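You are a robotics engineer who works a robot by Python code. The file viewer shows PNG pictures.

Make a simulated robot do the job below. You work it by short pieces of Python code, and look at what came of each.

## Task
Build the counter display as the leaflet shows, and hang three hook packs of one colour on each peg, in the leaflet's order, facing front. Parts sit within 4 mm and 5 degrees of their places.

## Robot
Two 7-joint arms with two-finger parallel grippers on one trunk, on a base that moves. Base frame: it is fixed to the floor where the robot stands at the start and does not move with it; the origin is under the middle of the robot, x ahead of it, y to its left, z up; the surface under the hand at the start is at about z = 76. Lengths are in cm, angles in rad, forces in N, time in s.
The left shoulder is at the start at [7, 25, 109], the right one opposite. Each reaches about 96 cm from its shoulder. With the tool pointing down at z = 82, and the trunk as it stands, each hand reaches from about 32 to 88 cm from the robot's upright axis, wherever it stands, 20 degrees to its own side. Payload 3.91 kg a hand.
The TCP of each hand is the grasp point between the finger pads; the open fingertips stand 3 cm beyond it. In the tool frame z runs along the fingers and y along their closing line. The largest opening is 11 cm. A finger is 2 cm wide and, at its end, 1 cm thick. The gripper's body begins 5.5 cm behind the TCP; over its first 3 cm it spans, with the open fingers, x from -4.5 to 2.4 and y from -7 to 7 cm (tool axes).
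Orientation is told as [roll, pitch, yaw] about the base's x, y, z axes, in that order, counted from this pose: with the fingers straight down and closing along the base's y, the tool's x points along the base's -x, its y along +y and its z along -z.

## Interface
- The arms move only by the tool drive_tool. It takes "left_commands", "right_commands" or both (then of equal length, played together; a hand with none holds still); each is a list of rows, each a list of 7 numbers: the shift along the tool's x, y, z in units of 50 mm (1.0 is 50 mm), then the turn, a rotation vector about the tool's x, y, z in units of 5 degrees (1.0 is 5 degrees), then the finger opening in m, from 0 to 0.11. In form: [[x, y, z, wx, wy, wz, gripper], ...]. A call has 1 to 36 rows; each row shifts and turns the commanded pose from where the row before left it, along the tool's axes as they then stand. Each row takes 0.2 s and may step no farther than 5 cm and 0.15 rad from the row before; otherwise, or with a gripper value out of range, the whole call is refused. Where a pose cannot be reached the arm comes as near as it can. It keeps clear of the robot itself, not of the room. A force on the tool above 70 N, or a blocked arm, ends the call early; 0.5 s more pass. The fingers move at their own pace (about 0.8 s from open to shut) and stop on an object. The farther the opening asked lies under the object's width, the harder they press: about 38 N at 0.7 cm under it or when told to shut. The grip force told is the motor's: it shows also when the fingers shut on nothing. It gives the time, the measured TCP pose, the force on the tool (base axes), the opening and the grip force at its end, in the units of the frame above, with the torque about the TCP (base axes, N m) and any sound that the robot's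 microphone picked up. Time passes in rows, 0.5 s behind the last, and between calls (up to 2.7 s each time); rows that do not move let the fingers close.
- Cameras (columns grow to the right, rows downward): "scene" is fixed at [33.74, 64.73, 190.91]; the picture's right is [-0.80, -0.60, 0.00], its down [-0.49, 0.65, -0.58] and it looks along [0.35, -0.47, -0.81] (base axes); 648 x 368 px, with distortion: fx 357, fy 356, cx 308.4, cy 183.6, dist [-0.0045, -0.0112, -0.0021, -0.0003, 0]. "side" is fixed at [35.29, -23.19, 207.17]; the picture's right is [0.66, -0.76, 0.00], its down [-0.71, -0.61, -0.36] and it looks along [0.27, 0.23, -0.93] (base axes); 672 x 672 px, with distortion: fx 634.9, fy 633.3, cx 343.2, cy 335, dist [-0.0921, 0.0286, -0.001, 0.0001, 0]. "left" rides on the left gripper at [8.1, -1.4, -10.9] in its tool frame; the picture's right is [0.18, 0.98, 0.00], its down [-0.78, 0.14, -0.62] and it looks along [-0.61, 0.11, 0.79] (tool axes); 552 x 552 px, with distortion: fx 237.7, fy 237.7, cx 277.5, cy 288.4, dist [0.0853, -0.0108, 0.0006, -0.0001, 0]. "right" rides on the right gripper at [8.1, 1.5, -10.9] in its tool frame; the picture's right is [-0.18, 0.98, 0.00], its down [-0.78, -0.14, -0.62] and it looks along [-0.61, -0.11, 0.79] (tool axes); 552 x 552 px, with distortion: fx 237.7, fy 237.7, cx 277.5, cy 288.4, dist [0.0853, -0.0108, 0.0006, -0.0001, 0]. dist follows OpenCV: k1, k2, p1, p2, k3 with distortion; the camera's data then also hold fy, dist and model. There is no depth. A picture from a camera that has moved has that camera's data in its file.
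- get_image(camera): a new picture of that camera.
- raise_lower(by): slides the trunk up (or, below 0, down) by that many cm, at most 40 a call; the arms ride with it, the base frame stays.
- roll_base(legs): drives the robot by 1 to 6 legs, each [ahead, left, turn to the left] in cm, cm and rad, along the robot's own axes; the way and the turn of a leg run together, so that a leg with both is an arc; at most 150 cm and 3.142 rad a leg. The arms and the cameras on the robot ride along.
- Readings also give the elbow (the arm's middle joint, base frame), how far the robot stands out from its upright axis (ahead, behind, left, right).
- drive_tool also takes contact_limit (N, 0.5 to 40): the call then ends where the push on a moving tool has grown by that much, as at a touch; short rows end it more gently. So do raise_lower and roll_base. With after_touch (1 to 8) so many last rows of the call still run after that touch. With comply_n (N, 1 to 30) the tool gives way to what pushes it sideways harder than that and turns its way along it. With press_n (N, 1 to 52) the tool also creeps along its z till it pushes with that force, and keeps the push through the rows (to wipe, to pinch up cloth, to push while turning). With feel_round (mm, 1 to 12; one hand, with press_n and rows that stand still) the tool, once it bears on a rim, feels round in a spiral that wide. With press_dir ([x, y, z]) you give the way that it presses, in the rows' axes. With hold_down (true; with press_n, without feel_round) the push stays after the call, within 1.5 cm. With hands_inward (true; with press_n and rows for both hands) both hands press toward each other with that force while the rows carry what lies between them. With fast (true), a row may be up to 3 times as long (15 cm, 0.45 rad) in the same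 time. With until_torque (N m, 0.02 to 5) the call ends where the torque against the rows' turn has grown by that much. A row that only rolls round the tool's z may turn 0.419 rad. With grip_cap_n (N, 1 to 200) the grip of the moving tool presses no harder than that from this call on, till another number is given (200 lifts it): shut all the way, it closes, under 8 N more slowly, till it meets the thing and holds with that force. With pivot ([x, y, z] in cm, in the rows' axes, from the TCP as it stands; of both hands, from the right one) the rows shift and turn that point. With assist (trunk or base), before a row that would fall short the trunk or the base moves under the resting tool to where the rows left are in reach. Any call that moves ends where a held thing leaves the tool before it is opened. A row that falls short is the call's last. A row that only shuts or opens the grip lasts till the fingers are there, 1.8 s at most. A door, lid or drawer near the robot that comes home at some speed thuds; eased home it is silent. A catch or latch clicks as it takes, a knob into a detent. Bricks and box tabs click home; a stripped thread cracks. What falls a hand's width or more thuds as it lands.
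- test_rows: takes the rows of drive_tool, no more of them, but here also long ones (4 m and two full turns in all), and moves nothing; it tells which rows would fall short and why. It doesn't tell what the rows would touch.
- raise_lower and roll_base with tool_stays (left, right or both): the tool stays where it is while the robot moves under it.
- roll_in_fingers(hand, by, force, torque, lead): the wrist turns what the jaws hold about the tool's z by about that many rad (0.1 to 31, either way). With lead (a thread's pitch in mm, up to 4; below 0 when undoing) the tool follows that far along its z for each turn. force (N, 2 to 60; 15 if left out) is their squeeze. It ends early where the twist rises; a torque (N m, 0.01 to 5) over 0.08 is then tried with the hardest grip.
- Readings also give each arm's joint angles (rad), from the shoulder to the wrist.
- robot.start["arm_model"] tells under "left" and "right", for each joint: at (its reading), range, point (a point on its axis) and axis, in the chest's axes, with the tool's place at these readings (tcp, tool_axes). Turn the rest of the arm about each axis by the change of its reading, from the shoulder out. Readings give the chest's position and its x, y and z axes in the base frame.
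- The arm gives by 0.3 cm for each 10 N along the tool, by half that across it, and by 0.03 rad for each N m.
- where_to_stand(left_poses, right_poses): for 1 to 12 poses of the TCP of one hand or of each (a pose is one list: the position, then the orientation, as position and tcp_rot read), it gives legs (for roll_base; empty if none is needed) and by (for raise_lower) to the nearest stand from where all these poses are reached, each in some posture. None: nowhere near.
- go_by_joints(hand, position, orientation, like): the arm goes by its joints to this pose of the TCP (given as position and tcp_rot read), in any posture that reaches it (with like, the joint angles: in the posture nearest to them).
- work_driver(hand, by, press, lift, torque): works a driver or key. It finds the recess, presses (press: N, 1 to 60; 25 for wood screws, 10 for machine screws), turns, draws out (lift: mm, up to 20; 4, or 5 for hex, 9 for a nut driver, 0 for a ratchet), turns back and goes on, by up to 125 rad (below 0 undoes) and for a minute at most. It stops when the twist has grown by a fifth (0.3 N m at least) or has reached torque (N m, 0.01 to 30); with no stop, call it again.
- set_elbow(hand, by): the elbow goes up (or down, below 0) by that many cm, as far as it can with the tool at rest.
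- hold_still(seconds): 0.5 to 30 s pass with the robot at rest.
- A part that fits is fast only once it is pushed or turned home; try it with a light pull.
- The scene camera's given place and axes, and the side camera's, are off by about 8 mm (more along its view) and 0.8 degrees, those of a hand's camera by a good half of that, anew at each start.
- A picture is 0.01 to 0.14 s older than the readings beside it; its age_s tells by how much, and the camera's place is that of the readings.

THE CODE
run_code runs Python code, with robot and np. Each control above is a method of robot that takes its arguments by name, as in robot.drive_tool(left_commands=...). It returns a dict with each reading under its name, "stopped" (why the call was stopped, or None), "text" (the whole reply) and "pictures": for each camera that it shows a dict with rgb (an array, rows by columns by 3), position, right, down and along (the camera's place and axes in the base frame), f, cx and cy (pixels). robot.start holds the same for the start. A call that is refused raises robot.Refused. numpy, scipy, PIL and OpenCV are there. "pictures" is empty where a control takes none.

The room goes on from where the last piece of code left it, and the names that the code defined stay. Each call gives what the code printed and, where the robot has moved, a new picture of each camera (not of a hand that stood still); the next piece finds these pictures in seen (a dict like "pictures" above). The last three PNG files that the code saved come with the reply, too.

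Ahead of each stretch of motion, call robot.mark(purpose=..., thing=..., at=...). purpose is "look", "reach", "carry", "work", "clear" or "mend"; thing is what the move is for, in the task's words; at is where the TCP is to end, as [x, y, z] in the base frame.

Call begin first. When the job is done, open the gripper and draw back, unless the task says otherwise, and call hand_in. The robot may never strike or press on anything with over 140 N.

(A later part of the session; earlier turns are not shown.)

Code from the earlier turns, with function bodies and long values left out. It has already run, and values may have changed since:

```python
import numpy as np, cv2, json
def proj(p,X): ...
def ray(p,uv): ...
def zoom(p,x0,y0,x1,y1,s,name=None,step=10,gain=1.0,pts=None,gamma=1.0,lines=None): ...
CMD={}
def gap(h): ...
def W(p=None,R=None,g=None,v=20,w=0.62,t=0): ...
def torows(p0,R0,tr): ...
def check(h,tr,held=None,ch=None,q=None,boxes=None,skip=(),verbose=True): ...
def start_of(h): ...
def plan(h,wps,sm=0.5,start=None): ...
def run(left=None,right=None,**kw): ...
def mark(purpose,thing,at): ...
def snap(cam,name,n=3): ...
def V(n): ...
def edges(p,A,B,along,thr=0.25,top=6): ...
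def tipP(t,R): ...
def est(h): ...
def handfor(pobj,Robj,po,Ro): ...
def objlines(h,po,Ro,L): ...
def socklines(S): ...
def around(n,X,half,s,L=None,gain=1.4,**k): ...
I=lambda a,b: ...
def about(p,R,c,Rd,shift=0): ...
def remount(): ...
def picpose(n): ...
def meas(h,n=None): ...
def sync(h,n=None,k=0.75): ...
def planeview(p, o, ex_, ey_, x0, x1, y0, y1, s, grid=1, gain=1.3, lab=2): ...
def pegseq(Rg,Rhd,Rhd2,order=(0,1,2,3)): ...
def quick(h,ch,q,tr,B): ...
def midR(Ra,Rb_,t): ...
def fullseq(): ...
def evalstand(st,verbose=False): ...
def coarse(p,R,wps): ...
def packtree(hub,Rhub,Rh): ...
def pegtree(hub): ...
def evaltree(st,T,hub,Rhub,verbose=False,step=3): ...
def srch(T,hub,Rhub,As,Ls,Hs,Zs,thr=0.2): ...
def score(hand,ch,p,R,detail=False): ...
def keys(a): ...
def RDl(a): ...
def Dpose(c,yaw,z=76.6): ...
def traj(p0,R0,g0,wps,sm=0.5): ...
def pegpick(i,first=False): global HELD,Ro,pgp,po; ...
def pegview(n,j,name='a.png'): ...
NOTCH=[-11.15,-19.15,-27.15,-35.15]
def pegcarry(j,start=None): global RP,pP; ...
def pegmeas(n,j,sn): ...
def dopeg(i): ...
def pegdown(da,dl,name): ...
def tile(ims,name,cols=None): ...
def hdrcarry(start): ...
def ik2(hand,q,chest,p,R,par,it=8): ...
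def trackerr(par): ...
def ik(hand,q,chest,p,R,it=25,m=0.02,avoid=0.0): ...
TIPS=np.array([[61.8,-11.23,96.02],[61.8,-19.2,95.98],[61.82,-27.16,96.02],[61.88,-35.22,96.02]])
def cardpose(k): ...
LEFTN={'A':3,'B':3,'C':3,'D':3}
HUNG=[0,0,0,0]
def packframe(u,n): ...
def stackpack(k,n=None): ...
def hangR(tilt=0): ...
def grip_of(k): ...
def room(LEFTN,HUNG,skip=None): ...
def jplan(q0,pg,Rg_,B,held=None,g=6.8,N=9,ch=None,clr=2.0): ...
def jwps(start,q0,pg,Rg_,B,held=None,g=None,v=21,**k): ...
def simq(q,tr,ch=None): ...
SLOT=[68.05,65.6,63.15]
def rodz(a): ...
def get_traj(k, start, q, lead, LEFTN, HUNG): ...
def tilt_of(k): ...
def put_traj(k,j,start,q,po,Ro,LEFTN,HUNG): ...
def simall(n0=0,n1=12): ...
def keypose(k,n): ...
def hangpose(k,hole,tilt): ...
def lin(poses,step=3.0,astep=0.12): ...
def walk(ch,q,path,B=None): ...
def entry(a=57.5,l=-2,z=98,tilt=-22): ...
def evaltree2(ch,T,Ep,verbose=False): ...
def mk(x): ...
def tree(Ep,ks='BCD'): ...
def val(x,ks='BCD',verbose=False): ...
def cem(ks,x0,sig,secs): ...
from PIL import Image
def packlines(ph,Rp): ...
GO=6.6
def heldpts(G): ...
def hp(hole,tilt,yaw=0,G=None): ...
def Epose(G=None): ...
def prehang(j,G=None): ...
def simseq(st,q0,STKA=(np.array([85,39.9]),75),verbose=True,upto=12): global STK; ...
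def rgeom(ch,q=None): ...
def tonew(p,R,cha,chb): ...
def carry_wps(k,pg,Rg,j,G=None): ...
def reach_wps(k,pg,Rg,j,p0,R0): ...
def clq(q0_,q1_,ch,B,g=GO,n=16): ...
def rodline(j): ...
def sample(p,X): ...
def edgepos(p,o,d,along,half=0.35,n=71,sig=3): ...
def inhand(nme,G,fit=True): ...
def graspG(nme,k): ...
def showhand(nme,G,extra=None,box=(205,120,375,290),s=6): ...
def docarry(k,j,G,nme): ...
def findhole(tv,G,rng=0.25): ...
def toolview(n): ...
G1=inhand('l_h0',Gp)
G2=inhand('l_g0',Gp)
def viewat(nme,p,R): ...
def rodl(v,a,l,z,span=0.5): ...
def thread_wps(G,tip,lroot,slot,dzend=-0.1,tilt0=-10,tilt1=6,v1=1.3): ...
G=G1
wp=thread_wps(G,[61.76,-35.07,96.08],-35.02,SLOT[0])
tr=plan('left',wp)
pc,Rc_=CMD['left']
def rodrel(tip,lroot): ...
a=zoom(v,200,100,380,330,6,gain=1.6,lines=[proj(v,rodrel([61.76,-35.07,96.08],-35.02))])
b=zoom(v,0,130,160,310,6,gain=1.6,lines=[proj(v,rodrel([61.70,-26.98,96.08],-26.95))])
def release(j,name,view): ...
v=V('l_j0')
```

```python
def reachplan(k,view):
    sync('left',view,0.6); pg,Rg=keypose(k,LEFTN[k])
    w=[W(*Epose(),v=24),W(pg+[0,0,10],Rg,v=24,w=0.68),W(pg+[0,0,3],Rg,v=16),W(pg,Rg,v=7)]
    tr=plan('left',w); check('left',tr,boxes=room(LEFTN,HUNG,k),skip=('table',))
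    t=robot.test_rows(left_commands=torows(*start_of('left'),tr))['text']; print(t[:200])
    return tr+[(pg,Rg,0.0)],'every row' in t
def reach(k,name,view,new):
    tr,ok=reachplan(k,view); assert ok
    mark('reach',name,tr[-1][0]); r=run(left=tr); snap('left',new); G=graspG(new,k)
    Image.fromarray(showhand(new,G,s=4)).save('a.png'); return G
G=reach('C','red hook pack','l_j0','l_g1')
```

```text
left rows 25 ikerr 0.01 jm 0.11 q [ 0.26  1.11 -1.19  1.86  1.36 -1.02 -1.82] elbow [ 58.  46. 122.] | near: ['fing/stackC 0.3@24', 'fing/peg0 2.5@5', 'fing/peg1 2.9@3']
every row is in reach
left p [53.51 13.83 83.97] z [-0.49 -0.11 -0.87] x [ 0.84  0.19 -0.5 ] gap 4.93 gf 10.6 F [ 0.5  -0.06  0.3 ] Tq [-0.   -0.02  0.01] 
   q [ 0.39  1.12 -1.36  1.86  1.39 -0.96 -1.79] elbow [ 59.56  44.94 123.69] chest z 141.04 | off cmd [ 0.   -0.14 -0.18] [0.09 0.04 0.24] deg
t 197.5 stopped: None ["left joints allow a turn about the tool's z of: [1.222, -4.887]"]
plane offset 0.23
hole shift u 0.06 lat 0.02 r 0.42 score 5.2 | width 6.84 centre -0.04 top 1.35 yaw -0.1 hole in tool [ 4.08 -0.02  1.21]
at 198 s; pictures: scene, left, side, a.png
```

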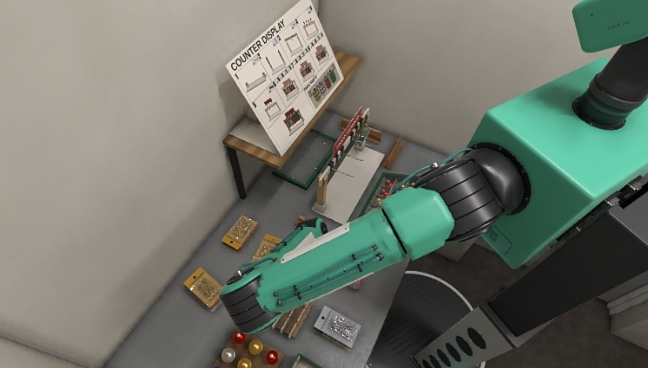

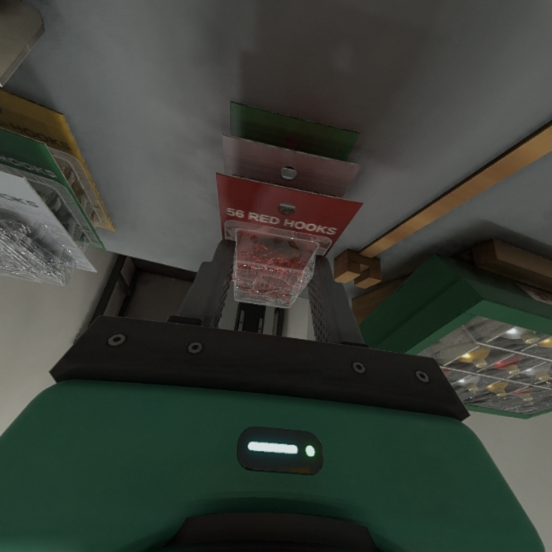

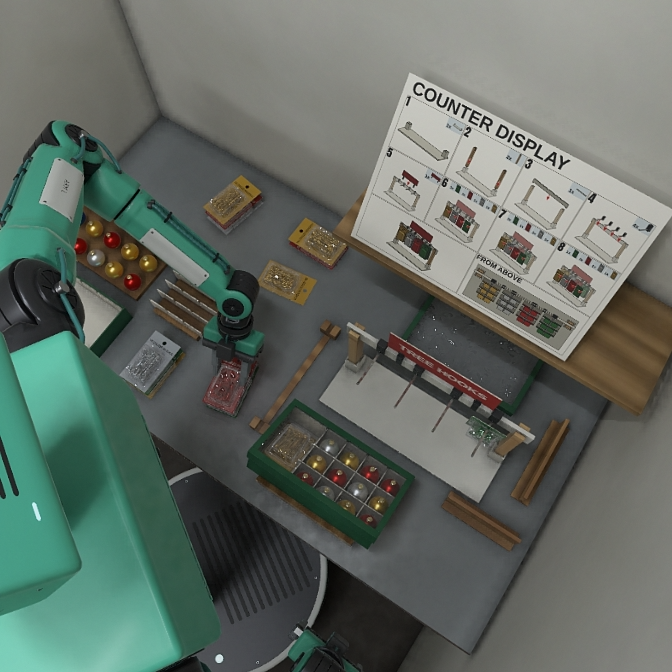

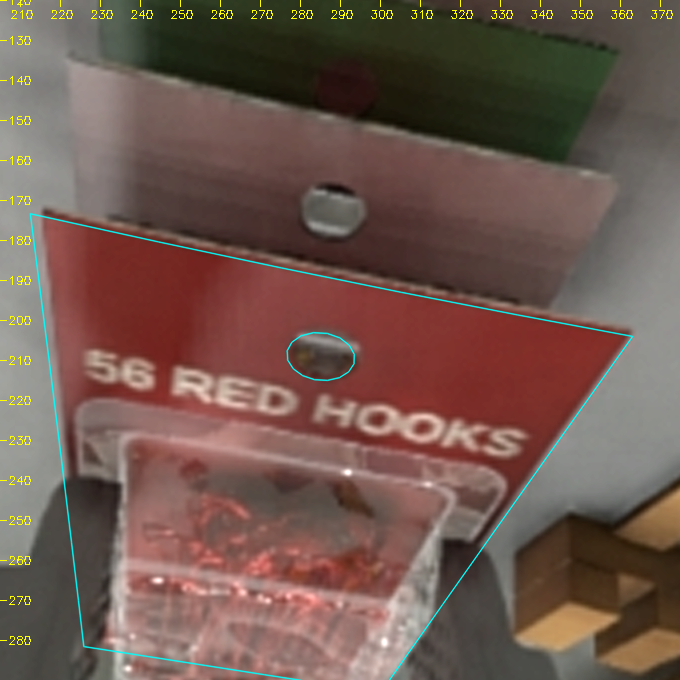

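```python
def cardfit(nme,G,verbose=True):
    tv=toolview(nme); o,Ro=G
    for it in range(3):
        e=[np.mean([edgepos(tv,o+du*Ro[:,0]+sg*3.46*Ro[:,1],sg*Ro[:,1],0.45*Ro[:,0],half=0.25,n=51)[0] for du in (0.6,-0.4)]) for sg in (1,-1)]
        wd=6.92+sum(e); o=o+(e[0]-e[1])/2*Ro[:,1]; o=tv['position']+(o-tv['position'])*6.92/wd
    s,x,y,r=findhole(tv,(o,Ro),0.2); t=np.mean([edgepos(tv,o+x*Ro[:,0]+1.32*Ro[:,0]+sg*2.2*Ro[:,1],Ro[:,0],0.7*Ro[:,1])[0] for sg in (1,-1)])
    o2=o+x*Ro[:,0]+0.5*y*Ro[:,1]
    if verbose: print('cardfit',nme,'hole',o2,'normal shift %.2f'%((o2-G[0])@Ro[:,2]),'u %.2f lat-vs-edges %.2f r %.2f score %.1f top %.2f'%(x,y,r,s,1.32+t))
    return o2,Ro
print(cardfit('l_g0',G2)[0],cardfit('l_h0',G2)[0],cardfit('l_i0',G2)[0])
Gc=cardfit('l_g1',G); G=(0.7*Gc[0]+0.3*G[0],G[1])
def prehang(j,G=None): return hp(np.array(TIPS[j])+[-1.8,0,0.45],-10,0,G)
def carry(k,j,G,name,view,new):
    sync('left',view,0.6); tr=docarry(k,j,G,new)
    t=robot.test_rows(left_commands=torows(*start_of('left'),tr))['text']; print(t[:200]); assert 'every row' in t
    mark('carry',name,hp([SLOT[HUNG[j]],NOTCH[j],95.4],6,0,G)[0]); r=run(left=tr); LEFTN[k]-=1; snap('left',new); sync('left',new,0.6)
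    G2=cardfit(new,G); v=viewat(new,*CMD['left']); uv=proj(v,np.array(TIPS[j])); print('tip px',uv)
    a=zoom(v,200,60,380,240,5,gain=1.6,lines=[proj(v,l) for l in packlines(CMD['left'][0]+CMD['left'][1]@G2[0],CMD['left'][1]@G2[1])[:2]])
    b=zoom(v,round(uv[0])-18,round(uv[1])-18,round(uv[0])+18,round(uv[1])+18,25,gain=1.6,step=2,pts=uv)
    tile([a,b],'a.png'); return G2
Gh=carry('C',2,G,'red hook pack','l_g1','l_h1')
```

```text
cardfit l_g0 hole [4.11 0.07 1.42] normal shift -0.00 u 0.00 lat-vs-edges -0.01 r 0.43 score 5.3 top 1.28
cardfit l_h0 hole [4.1  0.05 1.43] normal shift -0.00 u -0.01 lat-vs-edges 0.00 r 0.43 score 11.8 top 1.34
cardfit l_i0 hole [4.1  0.05 1.44] normal shift -0.01 u -0.01 lat-vs-edges -0.01 r 0.45 score 5.3 top 1.28
[4.11 0.07 1.42] [4.1  0.05 1.43] [4.1  0.05 1.44]
cardfit l_g1 hole [4.02 0.02 1.36] normal shift -0.10 u -0.01 lat-vs-edges 0.03 r 0.42 score 5.2 top 1.38
left rows 23 ikerr 0.00 jm 0.10 q [ 0.57  0.07 -1.4   1.54 -0.27 -1.85 -1.35] elbow [ 54.   8. 108.] | near: ['held/peg2 1.6@22', 'held/box5 2.3@20', 'held/peg0 2.4@17', 'held/peg1 2.6@18', 'held/box4 2.8@11', 'fing/peg0 2.9@17']
every row is in reach
left p [ 56.36 -27.41  94.39] z [ 0.77  0.01 -0.64] x [0.64 0.   0.77] gap 4.93 gf 10.5 F [-1.05  0.43 -1.6 ] Tq [-0.01  0.01  0.01] 
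   q [ 0.61  0.07 -1.45  1.55 -0.21 -1.88 -1.3 ] elbow [ 54.89   7.25 108.58] chest z 140.95 | off cmd [-0.06 -0.25  0.17] [ 0.09 -0.04  0.24] deg
t 202.6 stopped: None ["left joints allow a turn about the tool's z of: [2.618, -2.793]"]
cardfit l_h1 hole [4.12 0.04 1.32] normal shift -0.04 u 0.11 lat-vs-edges 0.00 r 0.43 score 12.1 top 1.32
tip px [285.29 182.88]
at 203 s; pictures: scene, left, side, a.png
```

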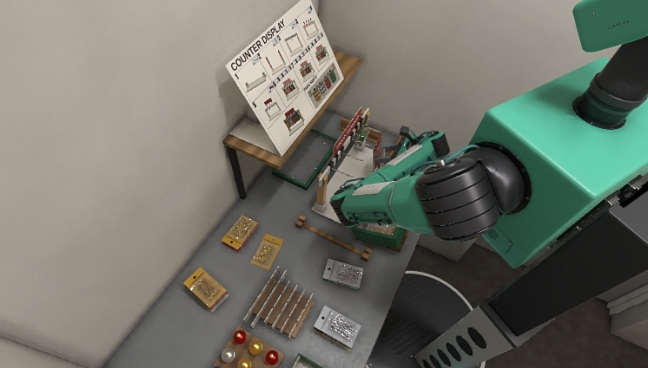

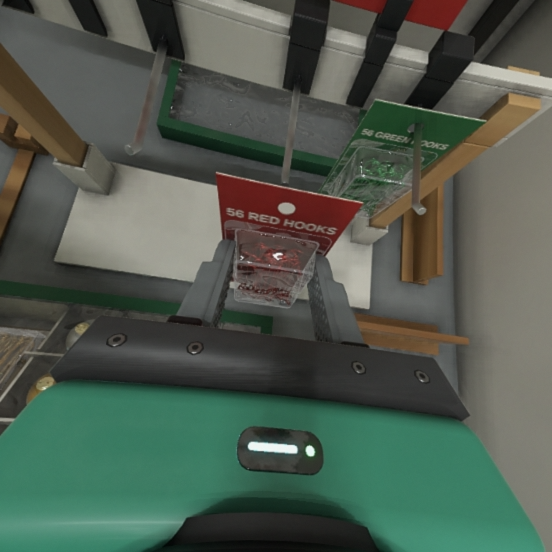

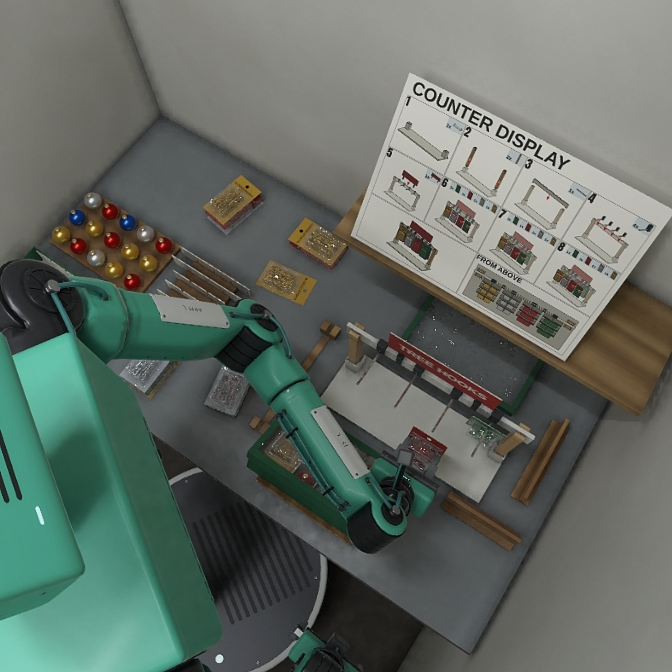

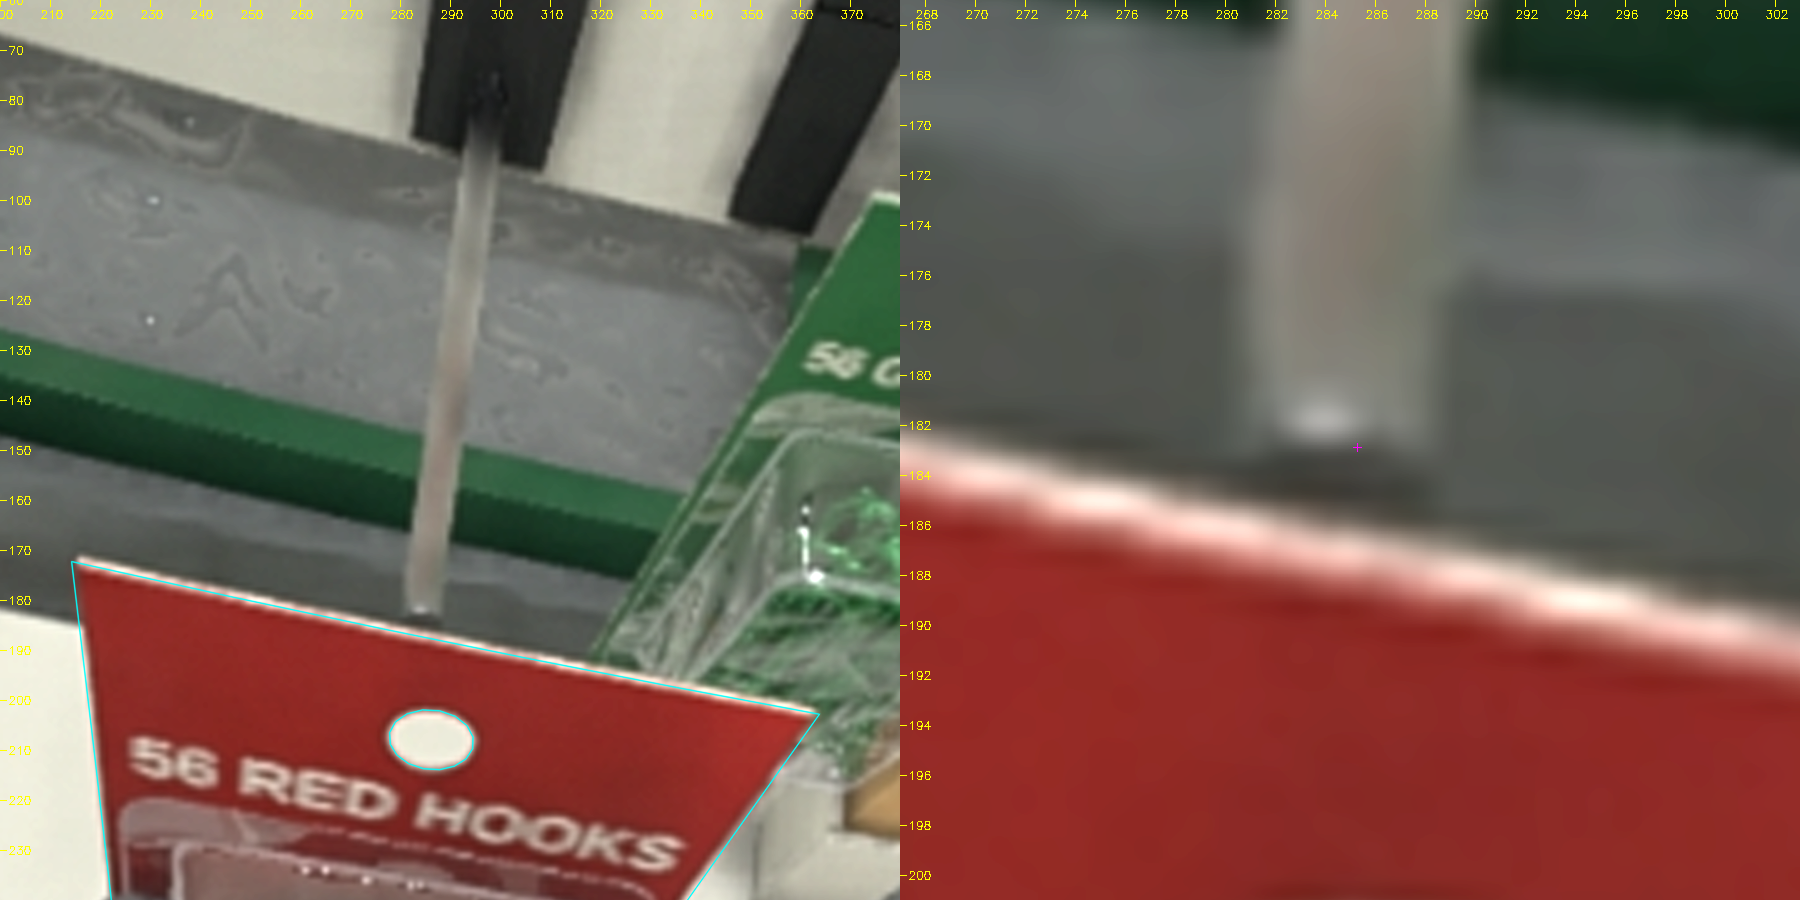

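```python
def tipzooms(nme,js,half=12,s=20):
    v=viewat(nme,*CMD['left']); ims=[]
    for j in js:
        uv=proj(v,np.array(TIPS[j])); t=np.linspace(0,2*np.pi,17); ax=np.array([-0.83,0,0.56])
        c=np.array(TIPS[j])+0.2*(np.cos(t)[:,None]*np.array([0,1,0])+np.sin(t)[:,None]*np.array([.56,0,.83]))
        ims.append(zoom(v,round(uv[0])-half,round(uv[1])-half,round(uv[0])+half,round(uv[1])+half,s,gain=1.7,step=4,lines=[proj(v,c)])); print(j,uv)
    return ims
tile(tipzooms('l_h1',(1,2,3),s=25),'a.png')
```

```text
1 [129.33 148.1 ]
2 [285.29 182.88]
3 [423.28 208.04]
at 203 s; pictures: a.png
```

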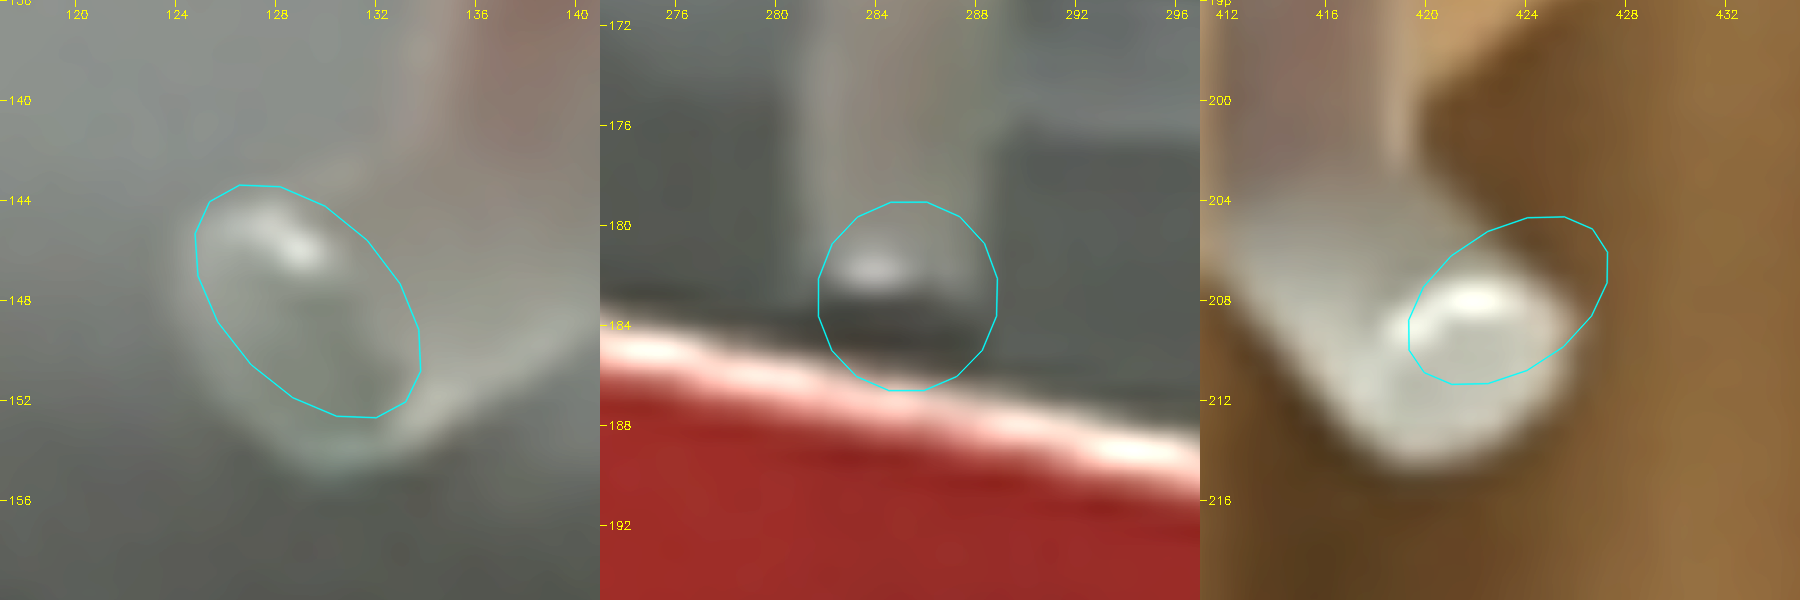

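```python
from scipy.optimize import least_squares
def fittips(nme,obs,j):
    v=viewat(nme,*CMD['left'])
    def f(d): return np.concatenate([(proj(v,np.array(TIPS[k])+d)-uv)/(0.6 if k==j else 1.2) for k,uv in obs.items()]+[d/0.15])
    d=least_squares(f,np.zeros(3)).x; print('display shift',d,'res',np.round(f(d)[:-3],1))
    t=np.array(TIPS[j])+d
    if j in obs:
        r_=ray(v,obs[j]); r_=r_/np.linalg.norm(r_); t=v['position']+r_*((t-v['position'])@r_)
    z=t[2]-0.47; ls=[rodl(v,a,t[1],z-0.03*(a-62.5))[0] for a in (63.3,64.3,65.3,66.5,68)]; print('tip',t,'rod l',np.round(ls,2))
    return t,d
def thread(j,G,tip,lroot,name,new,**k):
    tr=plan('left',thread_wps(G,tip,lroot,SLOT[HUNG[j]],**k))
    check('left',[(a,b,5.0) for a,b,c in tr],heldpts(G),boxes=room(LEFTN,HUNG),skip=('peg%d'%j,'table'))
    mark('carry',name,tr[-1][0]); r=run(left=tr,contact_limit=3); snap('left',new)
    if 'left' not in CMD: sync('left',new)
    G2=cardfit(new,G); v=viewat(new,*CMD['left'])
    Image.fromarray(zoom(v,190,110,390,330,4,gain=1.6,lines=[proj(v,rodrel(tip,lroot))])).save('a.png'); return r
tip,d=fittips('l_h1',{1:[128.4,149.8],2:[284.5,185.3],3:[421.6,211.0]},2)
r=thread(2,Gh,tip,NOTCH[2]+d[1],'red hook pack','l_i1')
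```

```text
display shift [-0.11  0.03 -0.05] res [ 0.2  0.7 -0.3 -0.2  0.4 -0.7]
tip [ 61.7  -27.14  95.97] rod l [-27.11 -27.12 -27.13 -27.11 -27.11]
left rows 24 ikerr 0.01 jm 0.14 q [ 0.63  0.09 -1.46  1.33 -0.45 -1.72 -1.27] elbow [ 56.   8. 109.] | near: ['fing/hung3 0.5@21', 'held/hung3 0.9@16', 'held/xbar 1.7@23', 'held/sign 2.1@23', 'fing/xbar 2.3@23', 'held/box5 2.8@0', 'body/peg1 2.8@23']
left p [ 65.26 -26.98  92.1 ] z [ 0.91  0.   -0.4 ] x [0.4  0.   0.91] gap 4.93 gf 10.0 F [0.31 0.06 0.2 ] Tq [-0.    0.06  0.01] 
   q [ 0.68  0.1  -1.55  1.34 -0.38 -1.75 -1.22] elbow [ 57.68   7.47 110.16] chest z 141.18 | off cmd [0.09 0.11 0.09] [ 0.01 -0.19 -0.01] deg
t 208.5 stopped: None ["left joints allow a turn about the tool's z of: [2.443, -4.538]"]
cardfit l_i1 hole [4.11 0.05 1.31] normal shift 0.01 u -0.01 lat-vs-edges -0.01 r 0.45 score 6.3 top 1.26
at 209 s; pictures: scene, left, side, a.png
```

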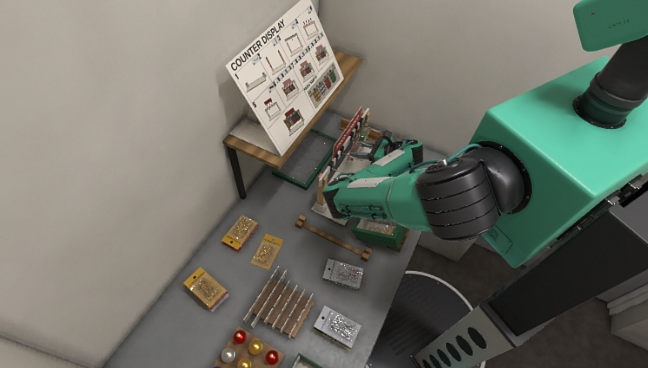

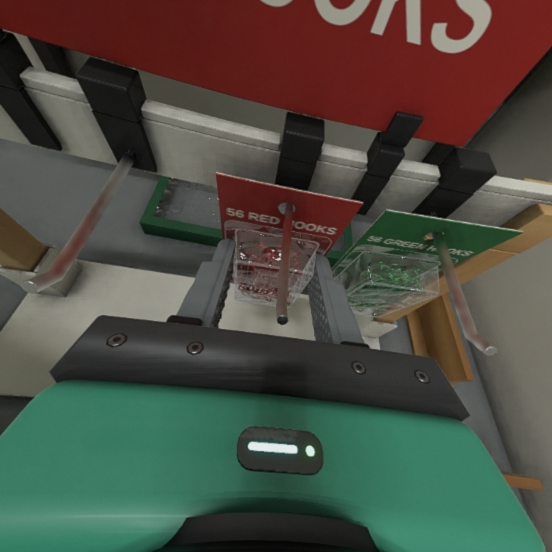

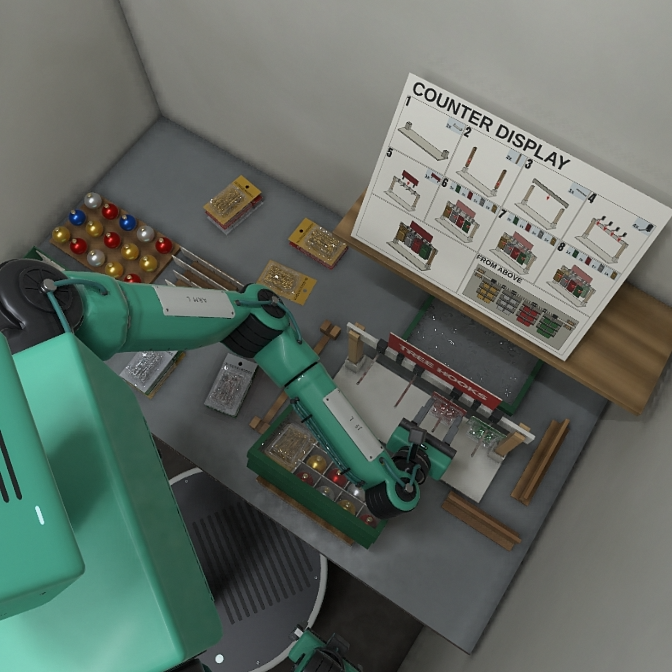

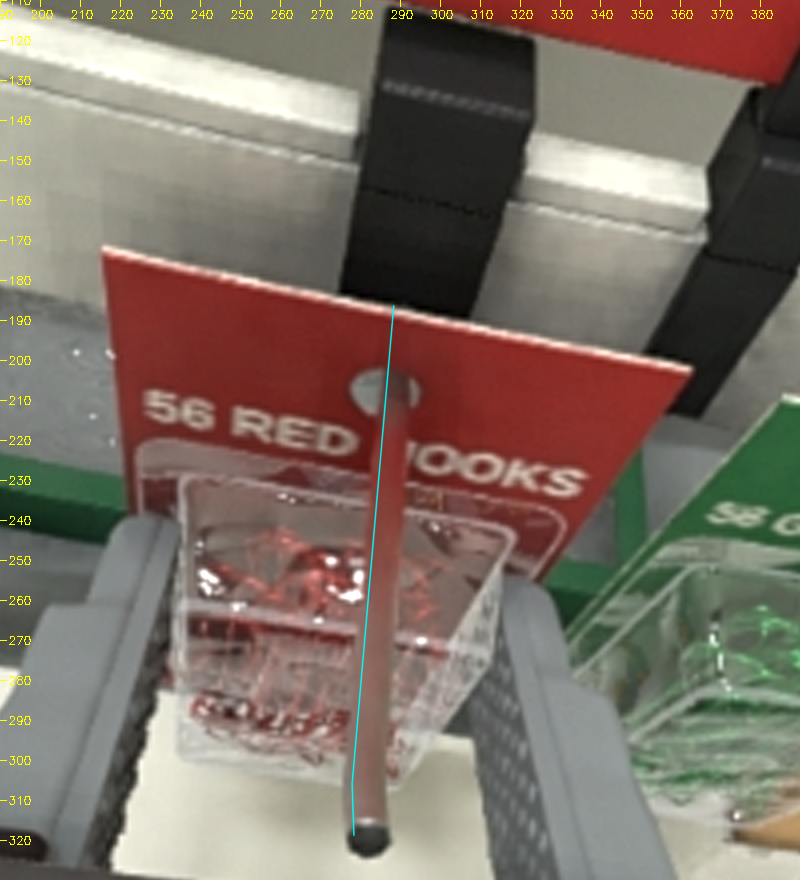

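```python
r=release(2,'red hook pack','l_j1')
v=V('l_j1'); Image.fromarray(zoom(v,130,40,460,300,3,gain=1.5)).save('b.png')
G=reach('B','silver hook pack','l_j1','l_g2')
Gc=cardfit('l_g2',G)
```

```text
left p [ 55.7  -26.93  93.7 ] z [ 0.88 -0.   -0.47] x [0.47 0.01 0.88] gap 6.64 gf 0.1 F [ 0.46 -0.36  0.5 ] Tq [-0.01  0.02  0.02] 
   q [ 0.61  0.04 -1.57  1.48 -0.39 -1.92 -1.24] elbow [ 54.17   6.53 108.45] chest z 141.18 | off cmd [0.32 0.16 0.09] [-0.38 -0.11  0.02] deg
t 210.8 stopped: None ["left joints allow a turn about the tool's z of: [2.618, -3.84]"]
left rows 23 ikerr 0.02 jm 0.09 q [ 0.18  1.36 -1.42  1.91  1.37 -0.79 -2.15] elbow [ 56.  51. 131.] | near: ['fing/stackB 0.3@22', 'fing/peg0 2.6@3']
every row is in reach
left p [47.79 30.07 84.26] z [-0.5  -0.   -0.86] x [ 0.86  0.   -0.5 ] gap 4.94 gf 10.6 F [ 0.17  0.58 -0.2 ] Tq [-0.01  0.    0.03] 
   q [ 0.35  1.37 -1.61  1.92  1.38 -0.75 -2.14] elbow [ 58.02  50.3  131.72] chest z 141.11 | off cmd [ 0.17 -0.01  0.11] [-0.1   0.14  0.02] deg
t 217.9 stopped: None ["left joints allow a turn about the tool's z of: [0.873, -5.061]"]
plane offset -0.02
hole shift u -0.13 lat 0.00 r 0.45 score 10.8 | width 6.93 centre 0.00 top 1.28 yaw 0.3 hole in tool [ 4.04 -0.    1.51]
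cardfit l_g2 hole [ 4.05 -0.    1.49] normal shift 0.02 u 0.00 lat-vs-edges -0.01 r 0.45 score 10.8 top 1.28
at 218 s; pictures: scene, left, side, b.png, a.png
```

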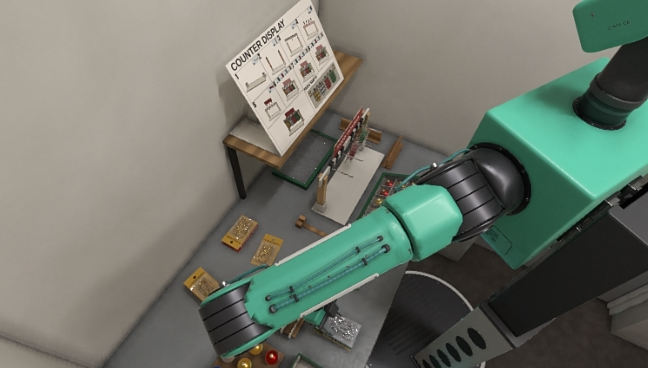

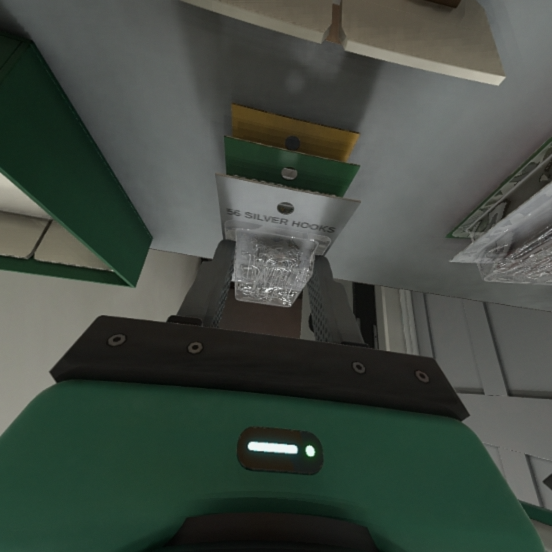

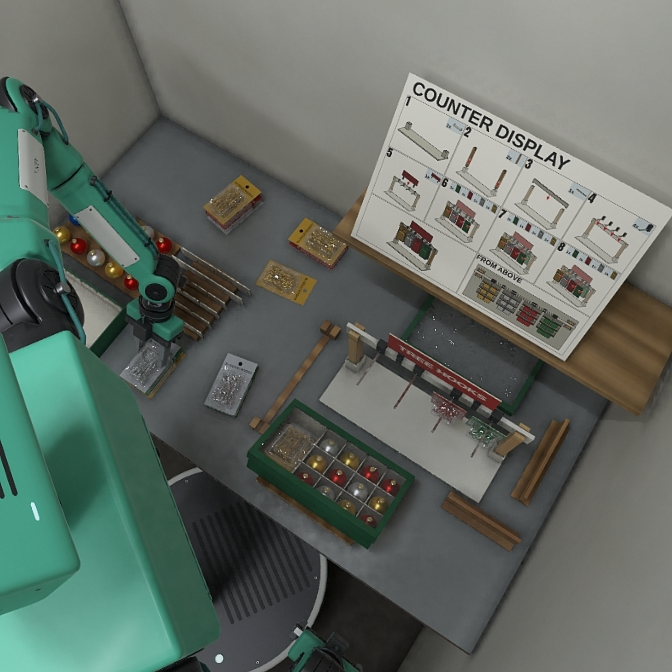

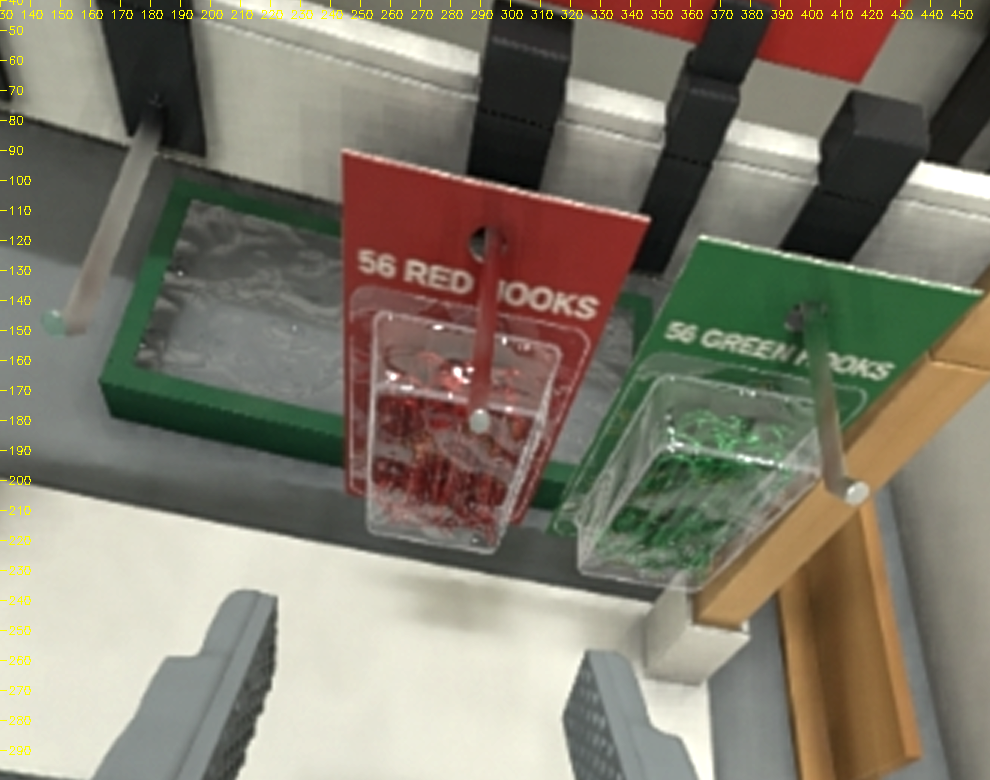

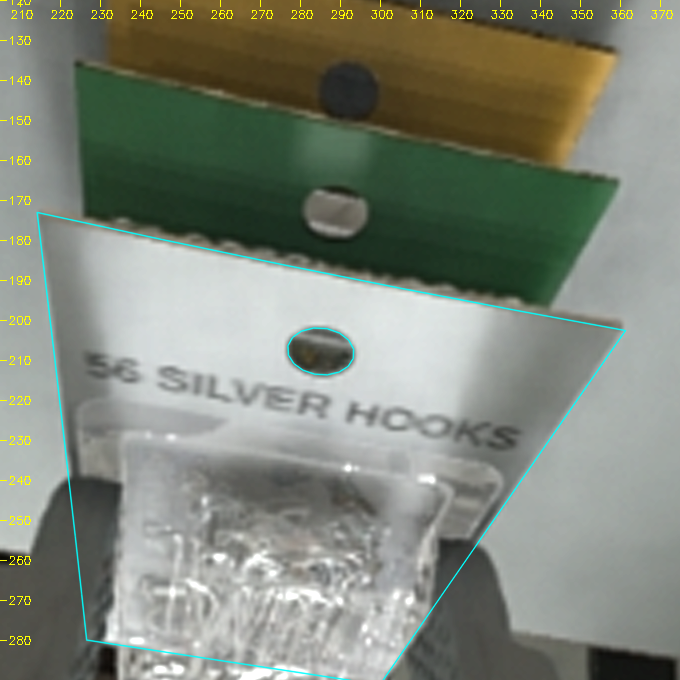

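```python
def prehang(j,G=None): return hp(np.array(TIPS[j])+[-2.0,0,0.35],-10,0,G)
def carry(k,j,G,name,view,new):
    sync('left',view,0.6); tr=docarry(k,j,G,new)
    t=robot.test_rows(left_commands=torows(*start_of('left'),tr))['text']; print(t[:200]); assert 'every row' in t
    mark('carry',name,hp([SLOT[HUNG[j]],NOTCH[j],95.4],6,0,G)[0]); r=run(left=tr); LEFTN[k]-=1; snap('left',new); sync('left',new,0.6)
    G2=cardfit(new,G); tv=toolview(new)
    a=zoom(tv,200,150,380,250,6,gain=1.5,lines=[proj(tv,l) for l in packlines(*G2)[:2]])
    ims=tipzooms(new,[i for i in (j-1,j,j+1) if 0<=i<4],s=25)
    tile(ims+[np.zeros((1,1,3),np.uint8)]*(3-len(ims))+[a],'a.png',3); return G2
Gh=carry('B',1,Gc,'silver hook pack','l_g2','l_h2')
```

```text
left rows 21 ikerr 0.02 jm 0.08 q [ 0.5   0.24 -1.42  1.77 -0.31 -1.89 -1.34] elbow [ 55.  15. 107.] | near: ['held/peg1 1.8@20', 'held/box5 2.2@18', 'held/peg0 2.5@16']
every row is in reach
left p [ 56.13 -19.18  94.16] z [ 0.77 -0.   -0.64] x [ 0.64 -0.    0.77] gap 4.94 gf 9.7 F [ 0.09 -0.92 -0.6 ] Tq [ 0.    0.01 -0.01] 
   q [ 0.58  0.25 -1.51  1.79 -0.22 -1.93 -1.25] elbow [ 57.45  14.2  108.18] chest z 140.79 | off cmd [ 0.08  0.02 -0.03] [ 0.02 -0.31 -0.  ] deg
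t 223.0 stopped: None ["left joints allow a turn about the tool's z of: [2.793, -4.189]"]
cardfit l_h2 hole [ 4.08 -0.    1.47] normal shift 0.01 u 0.03 lat-vs-edges 0.01 r 0.42 score 9.2 top 1.37
0 [130.92 141.5 ]
1 [288.51 177.91]
2 [425.76 202.63]
at 223 s; pictures: scene, left, side, a.png
```

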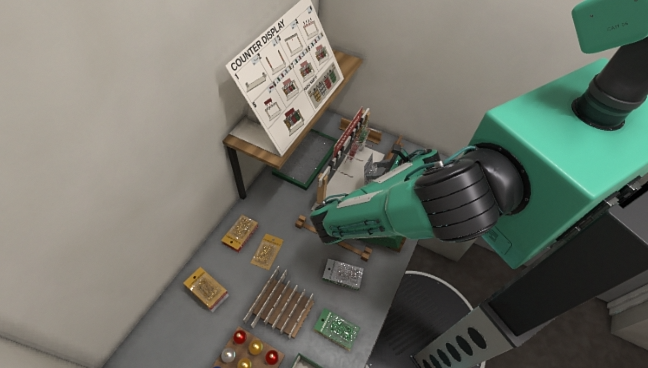

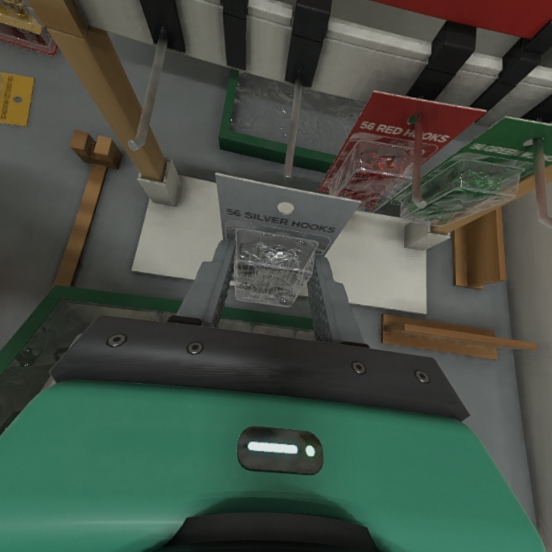

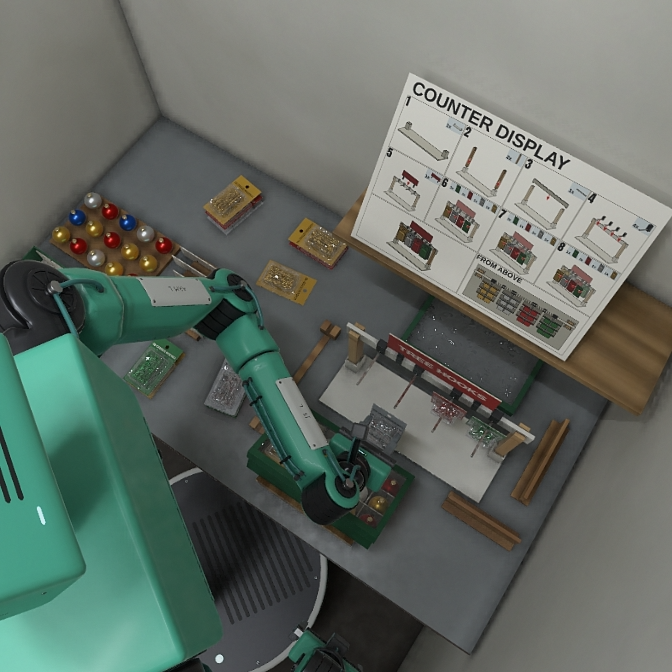

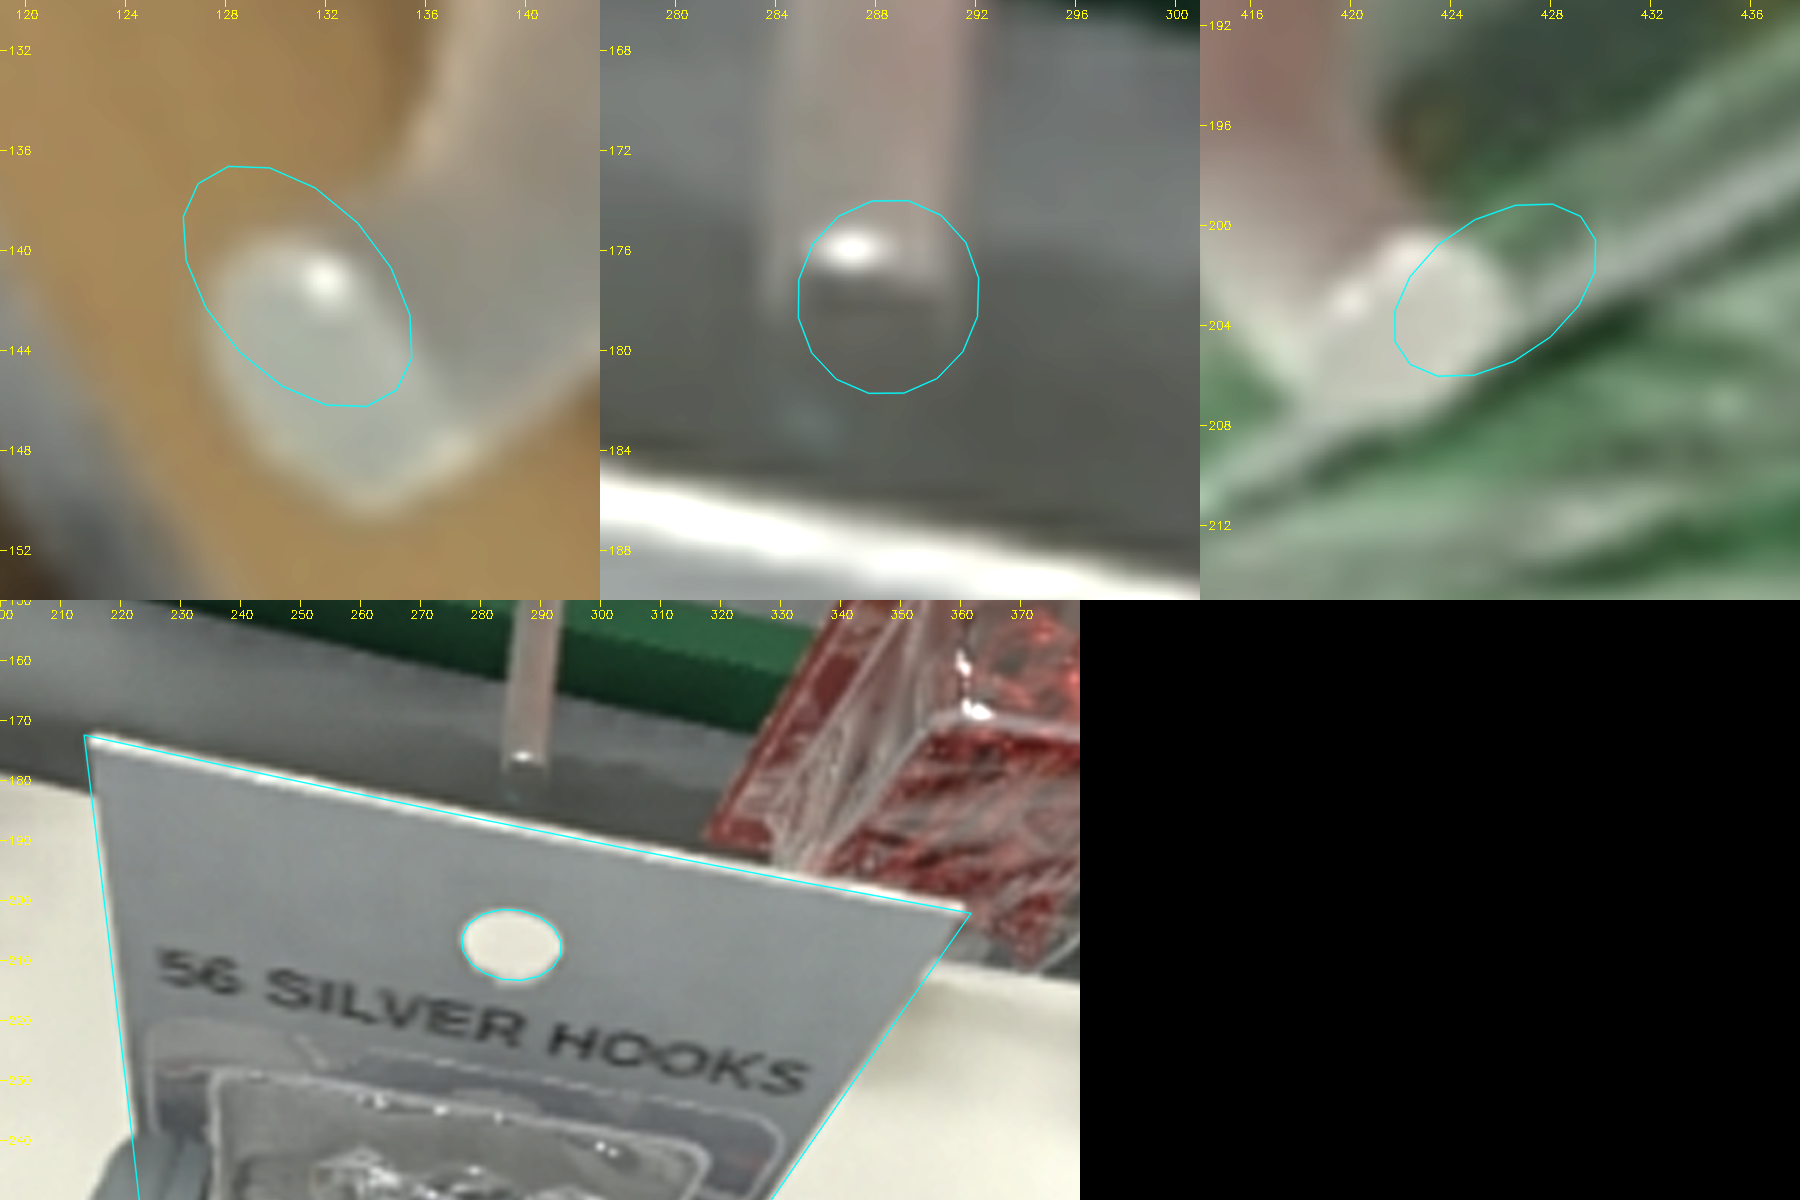

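```python
def thread(j,G,tip,lroot,name,new,**k):
    tr=plan('left',thread_wps(G,tip,lroot,SLOT[HUNG[j]],**k))
    check('left',[(a,b,5.0) for a,b,c in tr],heldpts(G),boxes=room(LEFTN,HUNG),skip=('peg%d'%j,'table'))
    t=robot.test_rows(left_commands=torows(*start_of('left'),tr))['text']; print(t[:200]); assert 'every row' in t
    mark('carry',name,tr[-1][0]); r=run(left=tr,contact_limit=3); snap('left',new)
    if 'left' not in CMD: sync('left',new)
    G2=cardfit(new,G); v=viewat(new,*CMD['left'])
    Image.fromarray(zoom(v,190,110,390,330,4,gain=1.6,lines=[proj(v,rodrel(tip,lroot))])).save('a.png'); return r
tip,d=fittips('l_h2',{0:[132.0,144.8],1:[287.0,179.7],2:[422.4,204.3]},1)
r=thread(1,Gh,tip,NOTCH[1]+d[1]-0.06,'silver hook pack','l_i2')
```

```text
display shift [-0.    0.05 -0.18] res [-0.3 -0.5  0.2  0.3  0.2 -0. ]
tip [ 61.8  -19.15  95.81] rod l [-19.15 -19.14 -19.16 -19.14 -19.14]
left rows 24 ikerr 0.02 jm 0.09 q [ 0.52  0.28 -1.41  1.57 -0.54 -1.74 -1.32] elbow [ 56.  16. 107.] | near: ['fing/hung2 0.4@23', 'held/hung2 0.9@23', 'held/xbar 1.7@23', 'held/sign 2.2@23', 'fing/xbar 2.4@23', 'held/box5 2.5@0', 'body/peg0 2.9@23']
every row is in reach
left p [ 64.87 -19.13  92.06] z [ 0.91 -0.01 -0.41] x [ 0.41 -0.    0.91] gap 4.94 gf 9.8 F [-0.27  0.24  0.8 ] Tq [-0.01  0.01  0.01] 
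   q [ 0.65  0.29 -1.58  1.59 -0.4  -1.81 -1.2 ] elbow [ 59.74  14.58 109.56] chest z 140.79 
t 228.3 stopped: stopped in row 24 (left hand): the force on the tool changed by as much as was asked; the commanded pose now lies on the row's line, as far along as the tool got ["left joints allow a turn about the tool's z of: [2.618, -4.712]", "stopped in row 24 (left hand): the force on the tool changed by as much as was asked; the commanded pose now lies on the row's line, as far along as the tool got"]
cardfit l_i2 hole [ 4.09 -0.01  1.45] normal shift 0.01 u 0.01 lat-vs-edges -0.01 r 0.42 score 4.2 top 1.35
at 228 s; pictures: scene, left, side, a.png
```

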